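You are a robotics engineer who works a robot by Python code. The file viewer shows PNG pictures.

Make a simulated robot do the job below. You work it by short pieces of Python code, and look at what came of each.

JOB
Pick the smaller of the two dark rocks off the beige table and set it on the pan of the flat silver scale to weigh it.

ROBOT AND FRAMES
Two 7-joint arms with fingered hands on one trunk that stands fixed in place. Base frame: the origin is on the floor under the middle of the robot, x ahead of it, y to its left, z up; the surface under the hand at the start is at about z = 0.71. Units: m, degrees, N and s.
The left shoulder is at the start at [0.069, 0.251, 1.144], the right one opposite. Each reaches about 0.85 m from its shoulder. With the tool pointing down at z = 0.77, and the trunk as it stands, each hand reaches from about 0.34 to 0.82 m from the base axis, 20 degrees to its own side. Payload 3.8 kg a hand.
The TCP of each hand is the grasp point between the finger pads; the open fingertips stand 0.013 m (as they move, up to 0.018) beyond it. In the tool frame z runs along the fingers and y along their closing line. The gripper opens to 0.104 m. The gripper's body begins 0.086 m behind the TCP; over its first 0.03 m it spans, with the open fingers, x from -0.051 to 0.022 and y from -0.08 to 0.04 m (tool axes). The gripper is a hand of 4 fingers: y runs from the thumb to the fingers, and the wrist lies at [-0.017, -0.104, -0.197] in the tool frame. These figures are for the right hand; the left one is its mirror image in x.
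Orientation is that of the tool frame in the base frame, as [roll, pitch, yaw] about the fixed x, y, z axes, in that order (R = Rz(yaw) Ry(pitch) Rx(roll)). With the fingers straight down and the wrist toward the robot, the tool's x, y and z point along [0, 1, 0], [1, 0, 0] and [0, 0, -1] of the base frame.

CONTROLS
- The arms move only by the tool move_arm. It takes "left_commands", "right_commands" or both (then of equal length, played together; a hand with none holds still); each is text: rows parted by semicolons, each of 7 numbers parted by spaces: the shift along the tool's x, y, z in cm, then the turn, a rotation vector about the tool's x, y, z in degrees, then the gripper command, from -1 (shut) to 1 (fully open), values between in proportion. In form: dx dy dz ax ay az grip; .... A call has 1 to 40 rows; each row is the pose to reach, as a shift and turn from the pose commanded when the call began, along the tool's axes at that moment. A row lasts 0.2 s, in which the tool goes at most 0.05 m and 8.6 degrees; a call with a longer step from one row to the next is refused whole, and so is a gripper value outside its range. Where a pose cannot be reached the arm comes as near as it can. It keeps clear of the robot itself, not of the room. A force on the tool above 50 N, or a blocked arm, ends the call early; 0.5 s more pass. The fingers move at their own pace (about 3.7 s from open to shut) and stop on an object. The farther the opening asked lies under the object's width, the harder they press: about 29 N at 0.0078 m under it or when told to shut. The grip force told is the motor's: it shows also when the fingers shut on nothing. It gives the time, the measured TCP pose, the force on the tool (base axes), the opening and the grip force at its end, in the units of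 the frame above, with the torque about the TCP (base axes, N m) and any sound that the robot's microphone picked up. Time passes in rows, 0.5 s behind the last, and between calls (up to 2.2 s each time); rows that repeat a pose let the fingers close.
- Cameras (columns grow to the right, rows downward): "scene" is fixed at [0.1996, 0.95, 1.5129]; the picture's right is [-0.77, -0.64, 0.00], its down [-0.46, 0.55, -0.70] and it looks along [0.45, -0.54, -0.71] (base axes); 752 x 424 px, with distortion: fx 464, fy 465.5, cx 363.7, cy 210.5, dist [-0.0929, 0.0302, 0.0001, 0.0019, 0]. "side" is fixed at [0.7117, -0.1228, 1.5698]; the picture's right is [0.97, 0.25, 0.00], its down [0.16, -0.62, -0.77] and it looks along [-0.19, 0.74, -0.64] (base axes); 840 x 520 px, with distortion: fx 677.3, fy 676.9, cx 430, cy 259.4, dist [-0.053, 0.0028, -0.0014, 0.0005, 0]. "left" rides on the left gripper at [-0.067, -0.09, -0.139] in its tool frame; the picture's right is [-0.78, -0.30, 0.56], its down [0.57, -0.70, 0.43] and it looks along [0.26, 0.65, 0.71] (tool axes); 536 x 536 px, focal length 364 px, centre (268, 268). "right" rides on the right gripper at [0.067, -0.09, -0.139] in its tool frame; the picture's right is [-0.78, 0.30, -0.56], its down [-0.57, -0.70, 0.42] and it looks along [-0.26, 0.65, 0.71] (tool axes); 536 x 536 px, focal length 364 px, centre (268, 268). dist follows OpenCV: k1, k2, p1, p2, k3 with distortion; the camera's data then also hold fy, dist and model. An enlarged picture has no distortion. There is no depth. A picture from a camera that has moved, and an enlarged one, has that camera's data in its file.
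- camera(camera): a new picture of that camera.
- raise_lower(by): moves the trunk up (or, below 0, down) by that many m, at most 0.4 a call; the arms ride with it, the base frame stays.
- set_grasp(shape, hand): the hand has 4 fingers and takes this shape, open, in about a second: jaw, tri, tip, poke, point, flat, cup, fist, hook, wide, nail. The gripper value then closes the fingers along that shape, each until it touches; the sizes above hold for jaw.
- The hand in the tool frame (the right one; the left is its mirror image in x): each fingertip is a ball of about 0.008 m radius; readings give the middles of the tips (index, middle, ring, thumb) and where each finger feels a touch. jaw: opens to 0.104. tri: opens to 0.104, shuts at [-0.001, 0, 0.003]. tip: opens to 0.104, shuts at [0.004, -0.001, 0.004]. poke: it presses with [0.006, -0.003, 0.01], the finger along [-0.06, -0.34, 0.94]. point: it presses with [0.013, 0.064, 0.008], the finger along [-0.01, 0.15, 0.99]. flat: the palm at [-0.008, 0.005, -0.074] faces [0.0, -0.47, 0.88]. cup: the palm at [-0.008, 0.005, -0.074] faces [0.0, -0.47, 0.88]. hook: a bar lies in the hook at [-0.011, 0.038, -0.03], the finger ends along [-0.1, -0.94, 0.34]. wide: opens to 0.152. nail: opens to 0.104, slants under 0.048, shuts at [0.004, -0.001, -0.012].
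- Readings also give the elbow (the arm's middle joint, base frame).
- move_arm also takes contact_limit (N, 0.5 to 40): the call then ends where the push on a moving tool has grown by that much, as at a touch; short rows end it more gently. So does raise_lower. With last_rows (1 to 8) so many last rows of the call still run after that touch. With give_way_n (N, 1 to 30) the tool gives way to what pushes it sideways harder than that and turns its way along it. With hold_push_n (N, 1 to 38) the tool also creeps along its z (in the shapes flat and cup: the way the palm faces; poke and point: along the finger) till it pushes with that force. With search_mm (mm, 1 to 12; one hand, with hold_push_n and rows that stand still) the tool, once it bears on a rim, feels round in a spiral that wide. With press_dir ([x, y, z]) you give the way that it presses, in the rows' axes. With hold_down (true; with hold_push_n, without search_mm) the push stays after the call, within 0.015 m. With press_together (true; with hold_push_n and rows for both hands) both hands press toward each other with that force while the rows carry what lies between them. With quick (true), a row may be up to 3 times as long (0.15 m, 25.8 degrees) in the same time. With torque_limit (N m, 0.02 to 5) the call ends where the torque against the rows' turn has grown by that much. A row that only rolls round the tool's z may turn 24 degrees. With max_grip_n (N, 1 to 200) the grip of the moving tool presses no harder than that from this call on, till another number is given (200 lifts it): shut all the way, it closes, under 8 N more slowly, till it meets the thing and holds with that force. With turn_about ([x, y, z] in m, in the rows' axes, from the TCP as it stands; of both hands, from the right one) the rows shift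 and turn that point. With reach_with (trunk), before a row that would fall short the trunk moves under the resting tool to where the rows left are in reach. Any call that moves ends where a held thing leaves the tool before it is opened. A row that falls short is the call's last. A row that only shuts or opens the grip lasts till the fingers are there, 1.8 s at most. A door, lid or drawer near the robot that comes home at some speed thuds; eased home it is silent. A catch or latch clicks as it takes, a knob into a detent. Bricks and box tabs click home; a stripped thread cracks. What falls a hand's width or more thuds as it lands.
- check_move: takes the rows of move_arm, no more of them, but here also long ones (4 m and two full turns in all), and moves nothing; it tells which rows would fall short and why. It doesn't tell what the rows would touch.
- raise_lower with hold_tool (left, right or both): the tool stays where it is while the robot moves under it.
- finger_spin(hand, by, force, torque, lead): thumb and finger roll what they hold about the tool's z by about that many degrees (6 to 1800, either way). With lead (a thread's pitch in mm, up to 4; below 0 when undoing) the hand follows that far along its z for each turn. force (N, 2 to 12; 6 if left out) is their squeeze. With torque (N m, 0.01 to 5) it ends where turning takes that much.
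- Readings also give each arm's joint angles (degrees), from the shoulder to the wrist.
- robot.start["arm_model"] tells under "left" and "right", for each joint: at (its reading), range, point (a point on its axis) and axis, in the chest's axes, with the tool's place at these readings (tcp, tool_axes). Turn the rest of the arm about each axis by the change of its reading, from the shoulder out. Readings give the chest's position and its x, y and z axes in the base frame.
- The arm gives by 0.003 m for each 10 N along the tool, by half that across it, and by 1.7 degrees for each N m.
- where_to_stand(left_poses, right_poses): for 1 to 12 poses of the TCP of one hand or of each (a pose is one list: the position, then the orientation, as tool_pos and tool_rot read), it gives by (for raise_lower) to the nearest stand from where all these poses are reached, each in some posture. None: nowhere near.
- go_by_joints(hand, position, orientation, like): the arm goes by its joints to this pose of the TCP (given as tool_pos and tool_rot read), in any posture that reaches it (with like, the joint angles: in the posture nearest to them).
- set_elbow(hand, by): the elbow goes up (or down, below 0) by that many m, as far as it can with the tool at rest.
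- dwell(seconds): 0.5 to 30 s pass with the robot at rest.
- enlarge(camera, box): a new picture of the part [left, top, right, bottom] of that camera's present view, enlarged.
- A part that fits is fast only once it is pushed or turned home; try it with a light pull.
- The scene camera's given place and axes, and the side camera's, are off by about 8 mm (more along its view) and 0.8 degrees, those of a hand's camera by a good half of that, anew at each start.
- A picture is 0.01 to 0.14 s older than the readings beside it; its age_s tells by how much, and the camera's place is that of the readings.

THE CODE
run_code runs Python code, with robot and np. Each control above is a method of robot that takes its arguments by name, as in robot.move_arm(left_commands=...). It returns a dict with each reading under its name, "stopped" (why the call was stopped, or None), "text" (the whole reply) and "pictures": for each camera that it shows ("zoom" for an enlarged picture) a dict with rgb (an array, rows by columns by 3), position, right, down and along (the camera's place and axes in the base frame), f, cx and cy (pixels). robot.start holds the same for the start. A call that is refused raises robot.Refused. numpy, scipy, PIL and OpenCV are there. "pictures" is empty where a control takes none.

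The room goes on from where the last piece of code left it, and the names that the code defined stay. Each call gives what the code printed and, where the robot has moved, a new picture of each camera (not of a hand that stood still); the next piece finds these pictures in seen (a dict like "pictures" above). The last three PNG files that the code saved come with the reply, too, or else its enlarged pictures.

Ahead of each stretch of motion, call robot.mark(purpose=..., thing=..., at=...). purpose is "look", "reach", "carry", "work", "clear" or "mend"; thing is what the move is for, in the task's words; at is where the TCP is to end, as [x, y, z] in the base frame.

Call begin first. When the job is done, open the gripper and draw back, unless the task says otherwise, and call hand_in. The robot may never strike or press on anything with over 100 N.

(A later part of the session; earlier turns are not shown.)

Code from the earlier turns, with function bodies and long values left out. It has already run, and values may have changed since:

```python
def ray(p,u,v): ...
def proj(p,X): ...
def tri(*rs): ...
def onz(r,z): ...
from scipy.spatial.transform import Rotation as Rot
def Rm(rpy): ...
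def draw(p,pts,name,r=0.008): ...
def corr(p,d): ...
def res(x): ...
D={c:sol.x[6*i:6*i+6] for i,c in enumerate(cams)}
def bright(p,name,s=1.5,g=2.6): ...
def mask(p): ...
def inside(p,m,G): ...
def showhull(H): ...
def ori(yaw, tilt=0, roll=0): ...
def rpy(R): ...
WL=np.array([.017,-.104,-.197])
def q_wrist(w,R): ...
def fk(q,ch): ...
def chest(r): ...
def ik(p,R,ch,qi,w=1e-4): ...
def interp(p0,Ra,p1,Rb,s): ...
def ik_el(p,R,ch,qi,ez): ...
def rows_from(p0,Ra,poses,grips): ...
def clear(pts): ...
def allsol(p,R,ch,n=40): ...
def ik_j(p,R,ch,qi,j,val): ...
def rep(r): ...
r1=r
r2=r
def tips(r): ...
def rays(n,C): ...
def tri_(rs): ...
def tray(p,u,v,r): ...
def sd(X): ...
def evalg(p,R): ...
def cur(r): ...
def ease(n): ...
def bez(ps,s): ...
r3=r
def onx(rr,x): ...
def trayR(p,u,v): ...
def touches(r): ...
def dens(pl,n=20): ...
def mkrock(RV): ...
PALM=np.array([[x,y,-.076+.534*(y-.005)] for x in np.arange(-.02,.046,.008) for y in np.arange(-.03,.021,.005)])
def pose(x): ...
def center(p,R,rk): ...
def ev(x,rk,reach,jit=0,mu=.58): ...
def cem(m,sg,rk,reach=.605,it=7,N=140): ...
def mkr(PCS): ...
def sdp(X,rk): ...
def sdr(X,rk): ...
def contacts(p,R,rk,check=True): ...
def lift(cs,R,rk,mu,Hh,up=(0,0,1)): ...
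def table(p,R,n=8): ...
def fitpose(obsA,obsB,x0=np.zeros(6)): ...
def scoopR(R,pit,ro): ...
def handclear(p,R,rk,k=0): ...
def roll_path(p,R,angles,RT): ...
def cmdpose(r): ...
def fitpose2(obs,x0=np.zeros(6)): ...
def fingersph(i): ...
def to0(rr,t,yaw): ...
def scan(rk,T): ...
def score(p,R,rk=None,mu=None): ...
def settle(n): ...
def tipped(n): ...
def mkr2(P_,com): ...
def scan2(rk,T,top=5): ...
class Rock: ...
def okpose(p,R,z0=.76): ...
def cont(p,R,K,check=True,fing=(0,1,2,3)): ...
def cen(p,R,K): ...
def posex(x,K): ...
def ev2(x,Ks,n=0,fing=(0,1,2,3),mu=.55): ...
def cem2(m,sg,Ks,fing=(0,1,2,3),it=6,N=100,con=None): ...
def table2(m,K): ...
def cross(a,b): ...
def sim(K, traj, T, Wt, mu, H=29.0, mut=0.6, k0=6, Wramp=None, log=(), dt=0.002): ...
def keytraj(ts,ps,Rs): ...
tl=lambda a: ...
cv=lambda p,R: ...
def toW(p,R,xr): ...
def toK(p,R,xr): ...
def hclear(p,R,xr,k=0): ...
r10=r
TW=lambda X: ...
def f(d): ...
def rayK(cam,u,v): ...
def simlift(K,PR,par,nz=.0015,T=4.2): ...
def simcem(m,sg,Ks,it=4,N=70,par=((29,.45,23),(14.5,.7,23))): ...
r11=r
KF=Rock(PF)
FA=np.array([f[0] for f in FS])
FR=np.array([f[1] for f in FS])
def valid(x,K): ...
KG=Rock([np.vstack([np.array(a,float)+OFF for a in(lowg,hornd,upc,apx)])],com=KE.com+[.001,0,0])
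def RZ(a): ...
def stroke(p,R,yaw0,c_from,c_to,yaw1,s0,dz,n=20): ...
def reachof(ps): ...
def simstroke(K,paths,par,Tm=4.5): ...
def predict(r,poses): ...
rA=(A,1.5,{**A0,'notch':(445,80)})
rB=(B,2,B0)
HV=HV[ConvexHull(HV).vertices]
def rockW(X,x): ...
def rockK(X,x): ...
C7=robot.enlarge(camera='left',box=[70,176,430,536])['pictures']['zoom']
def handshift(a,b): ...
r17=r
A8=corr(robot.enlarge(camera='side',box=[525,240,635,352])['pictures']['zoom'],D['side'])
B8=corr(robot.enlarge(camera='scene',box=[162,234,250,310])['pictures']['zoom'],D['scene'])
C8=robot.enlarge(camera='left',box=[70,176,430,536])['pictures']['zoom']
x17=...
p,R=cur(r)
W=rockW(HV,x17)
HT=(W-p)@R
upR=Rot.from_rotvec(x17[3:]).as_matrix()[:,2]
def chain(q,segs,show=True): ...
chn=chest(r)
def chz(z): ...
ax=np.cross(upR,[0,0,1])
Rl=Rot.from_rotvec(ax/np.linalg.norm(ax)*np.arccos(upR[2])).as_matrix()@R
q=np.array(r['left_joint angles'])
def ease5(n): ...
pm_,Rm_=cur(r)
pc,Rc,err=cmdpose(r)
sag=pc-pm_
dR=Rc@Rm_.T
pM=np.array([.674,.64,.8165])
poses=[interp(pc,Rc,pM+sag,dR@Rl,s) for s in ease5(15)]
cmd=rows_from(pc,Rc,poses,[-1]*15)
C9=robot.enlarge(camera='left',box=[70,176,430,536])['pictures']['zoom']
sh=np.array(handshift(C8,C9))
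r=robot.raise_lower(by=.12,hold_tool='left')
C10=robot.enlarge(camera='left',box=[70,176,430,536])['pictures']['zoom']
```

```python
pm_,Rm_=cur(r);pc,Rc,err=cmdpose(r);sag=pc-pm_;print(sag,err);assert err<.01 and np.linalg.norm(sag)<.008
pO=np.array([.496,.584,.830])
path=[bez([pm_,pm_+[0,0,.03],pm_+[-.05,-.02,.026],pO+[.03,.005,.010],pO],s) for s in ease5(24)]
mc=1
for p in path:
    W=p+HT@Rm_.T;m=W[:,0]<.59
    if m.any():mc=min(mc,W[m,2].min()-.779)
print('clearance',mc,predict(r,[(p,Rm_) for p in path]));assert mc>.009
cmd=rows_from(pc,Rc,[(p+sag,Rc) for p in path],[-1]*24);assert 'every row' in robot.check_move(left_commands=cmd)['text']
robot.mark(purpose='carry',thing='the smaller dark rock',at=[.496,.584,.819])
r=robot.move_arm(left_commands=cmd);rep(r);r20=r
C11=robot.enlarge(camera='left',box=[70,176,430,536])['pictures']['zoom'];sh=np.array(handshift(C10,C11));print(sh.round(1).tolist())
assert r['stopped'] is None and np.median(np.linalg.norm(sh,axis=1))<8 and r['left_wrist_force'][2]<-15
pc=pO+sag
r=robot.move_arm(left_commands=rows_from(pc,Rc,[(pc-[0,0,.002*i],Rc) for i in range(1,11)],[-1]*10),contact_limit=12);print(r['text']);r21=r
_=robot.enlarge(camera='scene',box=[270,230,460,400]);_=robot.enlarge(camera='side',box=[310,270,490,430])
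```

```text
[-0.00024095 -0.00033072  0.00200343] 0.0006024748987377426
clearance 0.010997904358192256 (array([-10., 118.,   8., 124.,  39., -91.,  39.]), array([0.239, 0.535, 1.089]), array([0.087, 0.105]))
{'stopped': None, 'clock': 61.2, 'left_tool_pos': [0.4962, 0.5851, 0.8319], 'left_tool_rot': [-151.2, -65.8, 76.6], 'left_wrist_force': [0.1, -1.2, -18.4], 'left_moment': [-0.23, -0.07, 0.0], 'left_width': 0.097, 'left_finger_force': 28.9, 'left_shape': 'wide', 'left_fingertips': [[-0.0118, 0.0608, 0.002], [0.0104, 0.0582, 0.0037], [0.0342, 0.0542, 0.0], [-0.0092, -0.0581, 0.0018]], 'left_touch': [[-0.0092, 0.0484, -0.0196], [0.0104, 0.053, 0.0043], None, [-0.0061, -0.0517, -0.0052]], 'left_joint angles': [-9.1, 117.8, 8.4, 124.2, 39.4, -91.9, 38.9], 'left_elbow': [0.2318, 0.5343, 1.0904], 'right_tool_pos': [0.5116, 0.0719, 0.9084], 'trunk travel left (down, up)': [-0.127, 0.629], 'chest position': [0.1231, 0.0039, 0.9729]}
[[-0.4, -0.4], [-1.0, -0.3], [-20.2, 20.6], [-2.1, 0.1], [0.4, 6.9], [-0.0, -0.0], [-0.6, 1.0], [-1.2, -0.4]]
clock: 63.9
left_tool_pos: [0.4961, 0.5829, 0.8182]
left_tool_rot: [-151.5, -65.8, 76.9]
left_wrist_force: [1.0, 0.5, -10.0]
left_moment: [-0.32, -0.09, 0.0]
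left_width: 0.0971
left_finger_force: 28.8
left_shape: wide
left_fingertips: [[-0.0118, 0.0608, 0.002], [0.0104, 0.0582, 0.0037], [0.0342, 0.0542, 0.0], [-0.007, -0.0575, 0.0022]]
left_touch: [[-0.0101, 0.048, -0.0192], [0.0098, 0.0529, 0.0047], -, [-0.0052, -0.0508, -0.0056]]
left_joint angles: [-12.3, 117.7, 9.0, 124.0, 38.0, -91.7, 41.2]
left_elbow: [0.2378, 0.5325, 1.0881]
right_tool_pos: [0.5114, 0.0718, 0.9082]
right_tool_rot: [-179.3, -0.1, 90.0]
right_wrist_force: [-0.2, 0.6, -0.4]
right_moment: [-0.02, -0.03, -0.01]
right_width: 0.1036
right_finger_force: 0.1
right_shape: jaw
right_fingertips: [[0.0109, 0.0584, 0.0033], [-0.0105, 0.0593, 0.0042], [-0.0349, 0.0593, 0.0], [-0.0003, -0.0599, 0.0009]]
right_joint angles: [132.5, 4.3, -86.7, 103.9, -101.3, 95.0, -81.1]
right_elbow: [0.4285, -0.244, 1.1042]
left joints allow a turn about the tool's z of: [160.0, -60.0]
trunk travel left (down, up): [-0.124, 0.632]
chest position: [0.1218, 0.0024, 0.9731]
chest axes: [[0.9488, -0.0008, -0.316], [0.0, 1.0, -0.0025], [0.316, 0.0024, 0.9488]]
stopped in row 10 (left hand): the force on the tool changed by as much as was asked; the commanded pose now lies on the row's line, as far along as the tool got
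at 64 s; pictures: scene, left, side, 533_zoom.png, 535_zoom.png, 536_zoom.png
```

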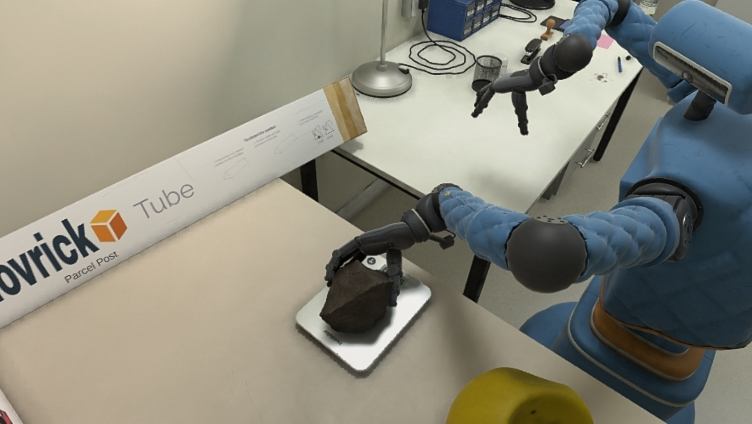

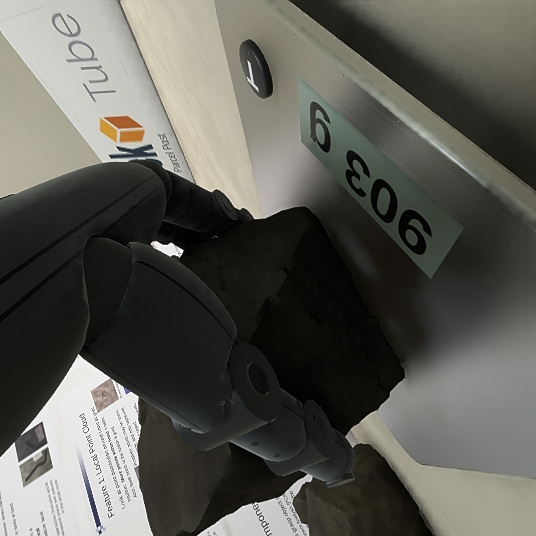

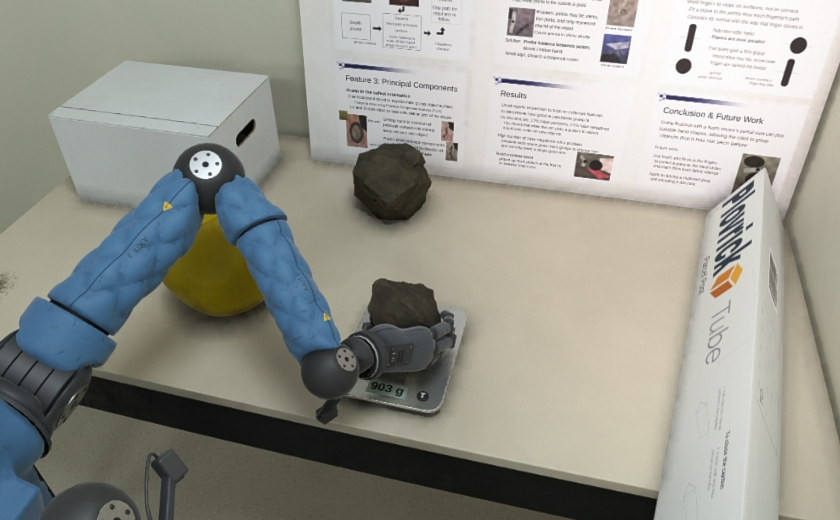

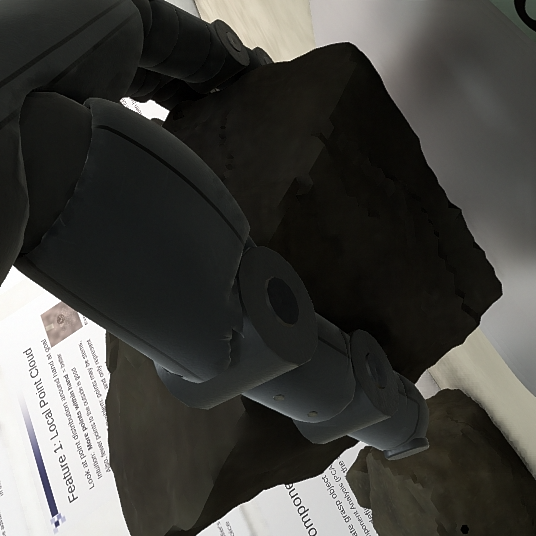

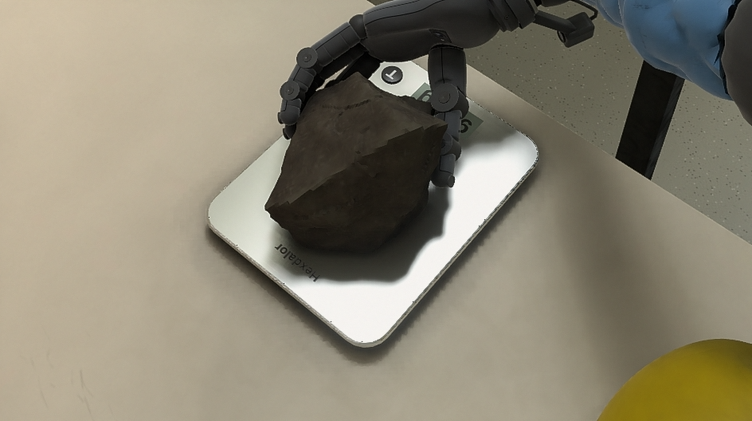

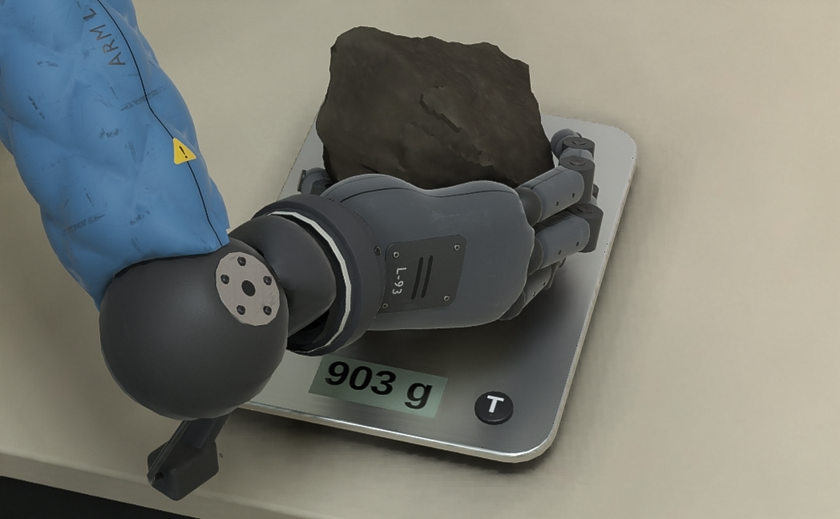

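```python
pm_,Rm_=cur(r);pc,Rc,err=cmdpose(r);print(pc-pm_,err);assert err<.01
p17,R17=cur(r17)
def clr(p,R):
    T=lambda X:rockK(((p+X@R.T-pm_-[0,0,.001])@Rm_)@R17.T+p17,x17)
    return np.r_[(KG.sd(T(FA[:,0]))-FR).min(1),KG.sd(T(PALM)).min(),(p[2]+FA[:,0]@R[2]-.009).min()-.779].round(3)
pd=pm_-[0,0,.002];pE=pd-Rm_[:,2]*.085+[.01,0,.085]
path=[bez([pd,pd-Rm_[:,2]*.07,pE],s) for s in ease(10)]
for p in [pd]+path:print(p.round(3),clr(p,Rm_))
print(predict(r,[(p,Rm_) for p in path]),pE+Rm_@WL)
p1=pc-[0,0,.003]
poses=[((pc+p1)/2,Rc),(p1,Rc),(p1,Rc)]
robot.mark(purpose='clear',thing='the smaller dark rock',at=[float(a) for a in pE])
r=robot.move_arm(left_commands=rows_from(pc,Rc,poses,[-1,-1,1]));rep(r)
assert r['left_width']>.14
cmd=rows_from(p1,Rc,[(p+p1-pd,Rc) for p in path],[1]*10);ck=robot.check_move(left_commands=cmd);assert 'every row' in ck['text'],ck['text']
r=robot.move_arm(left_commands=cmd);print(r['text'])
_=robot.enlarge(camera='scene',box=[270,230,460,400]);_=robot.enlarge(camera='side',box=[310,270,490,430])
```

```text
[-0.00000415  0.00077196 -0.00229952] 0.0007819592986515467
[0.496 0.583 0.816] [ 0.018  0.022  0.023 -0.003  0.024  0.004]
[0.497 0.579 0.818] [ 0.02   0.022  0.024 -0.001  0.028  0.005]
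[0.5   0.57  0.822] [0.025 0.023 0.026 0.007 0.035 0.01 ]
[0.504 0.558 0.83 ] [0.032 0.027 0.034 0.018 0.037 0.018]
[0.509 0.545 0.842] [0.038 0.037 0.046 0.03  0.041 0.03 ]
[0.515 0.533 0.858] [0.041 0.049 0.061 0.045 0.046 0.045]
[0.519 0.523 0.876] [0.046 0.058 0.074 0.057 0.052 0.064]
[0.524 0.515 0.896] [0.055 0.071 0.075 0.069 0.061 0.083]
[0.527 0.511 0.914] [0.067 0.075 0.075 0.073 0.072 0.101]
[0.529 0.508 0.927] [0.074 0.076 0.075 0.073 0.081 0.114]
[0.53  0.507 0.932] [0.074 0.076 0.076 0.073 0.082 0.119]
(array([-11., 131.,  26., 120.,  58., -97.,  35.]), array([0.268, 0.486, 1.149]), array([0.088, 0.106])) [0.48822502 0.31565428 1.03863803]
{'stopped': None, 'clock': 66.2, 'left_tool_pos': [0.4961, 0.5828, 0.8173], 'left_tool_rot': [-151.1, -66.4, 76.4], 'left_wrist_force': [-2.3, -1.6, 1.9], 'left_moment': [-0.11, -0.01, -0.06], 'left_width': 0.1516, 'left_finger_force': 0.0, 'left_shape': 'wide', 'left_fingertips': [[-0.0151, 0.0823, -0.0141], [0.0111, 0.0842, -0.0121], [0.0365, 0.0837, -0.0173], [0.0007, -0.0844, -0.0149]], 'left_touch': [None, None, None, [-0.0113, -0.0381, -0.0475]], 'left_joint angles': [-13.5, 118.1, 9.3, 123.6, 37.5, -91.7, 41.6], 'left_elbow': [0.2458, 0.5335, 1.086], 'right_tool_pos': [0.5114, 0.0721, 0.91], 'trunk travel left (down, up)': [-0.124, 0.632], 'chest position': [0.1213, 0.0006, 0.9734]}
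clock: 69.3
left_tool_pos: [0.5301, 0.5076, 0.928]
left_tool_rot: [-151.6, -65.9, 76.9]
left_wrist_force: [0.0, -0.3, -0.6]
left_moment: [0.02, -0.02, 0.02]
left_width: 0.1513
left_finger_force: 0.1
left_shape: wide
left_fingertips: [[-0.0151, 0.0823, -0.0141], [0.0111, 0.0842, -0.0121], [0.0365, 0.0837, -0.0173], [0.0002, -0.0838, -0.0142]]
left_joint angles: [-10.4, 130.6, 25.7, 120.4, 57.9, -97.8, 34.8]
left_elbow: [0.267, 0.4884, 1.1463]
right_tool_pos: [0.5115, 0.0723, 0.9099]
right_tool_rot: [-179.4, -0.1, 90.0]
right_wrist_force: [-0.5, -0.6, 0.3]
right_moment: [-0.01, -0.01, 0.0]
right_width: 0.1036
right_finger_force: 0.1
right_shape: jaw
right_fingertips: [[0.0109, 0.0584, 0.0033], [-0.0105, 0.0593, 0.0042], [-0.0349, 0.0593, 0.0], [-0.0003, -0.0599, 0.0009]]
right_joint angles: [132.6, 4.2, -86.7, 103.8, -101.3, 95.0, -81.2]
right_elbow: [0.4285, -0.244, 1.1042]
left joints allow a turn about the tool's z of: [120.0, -50.0]
trunk travel left (down, up): [-0.124, 0.632]
chest position: [0.1218, 0.0008, 0.9733]
chest axes: [[0.949, -0.0004, -0.3154], [0.0, 1.0, -0.0014], [0.3154, 0.0013, 0.949]]
at 69 s; pictures: scene, left, side, 545_zoom.png, 546_zoom.png
```

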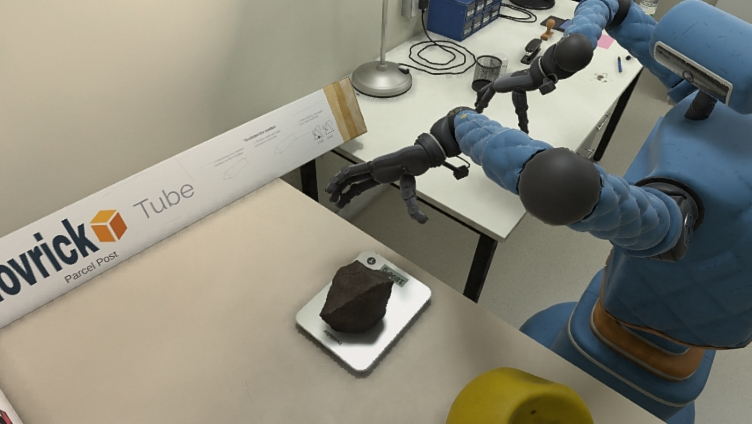

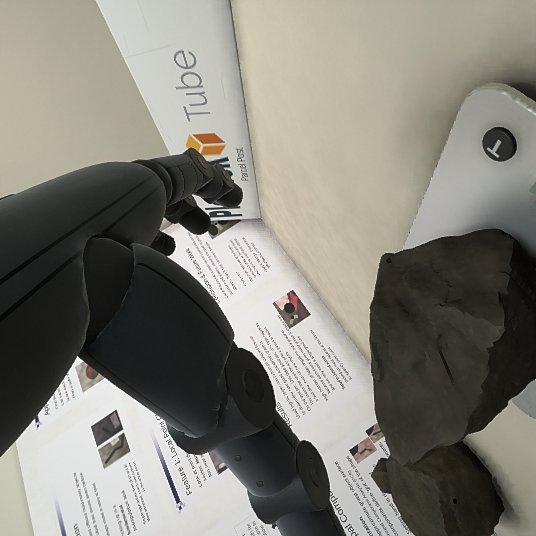

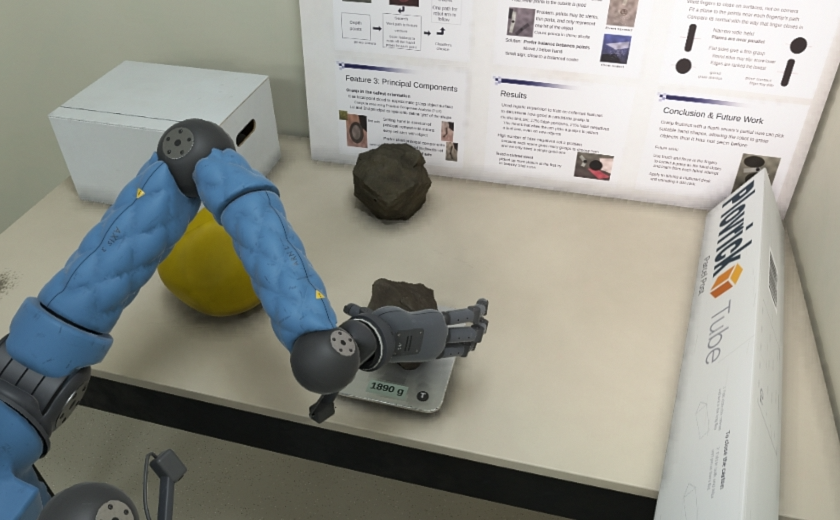

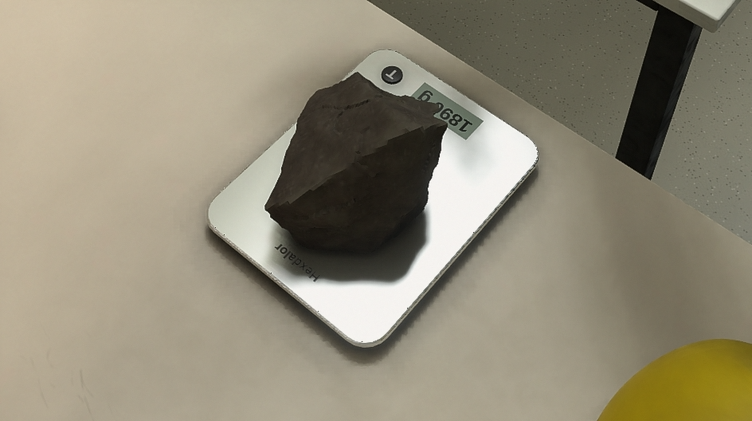

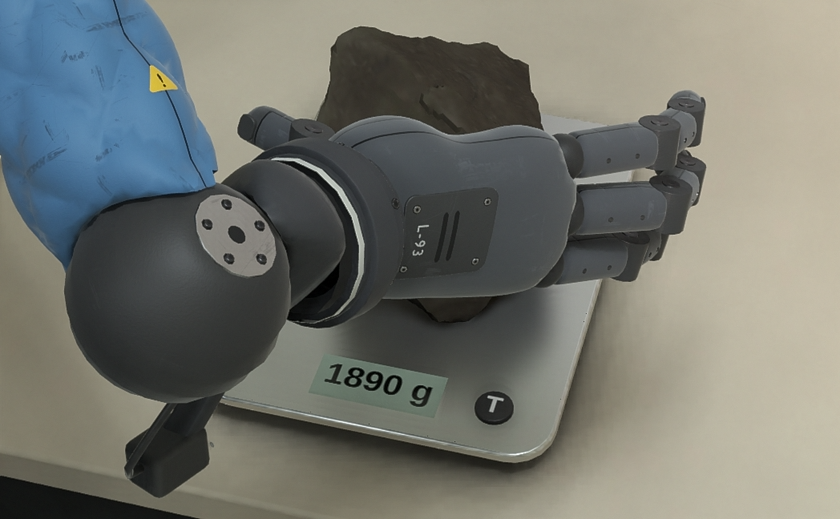

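Request:
hand_in()

```text
Handed in.
```

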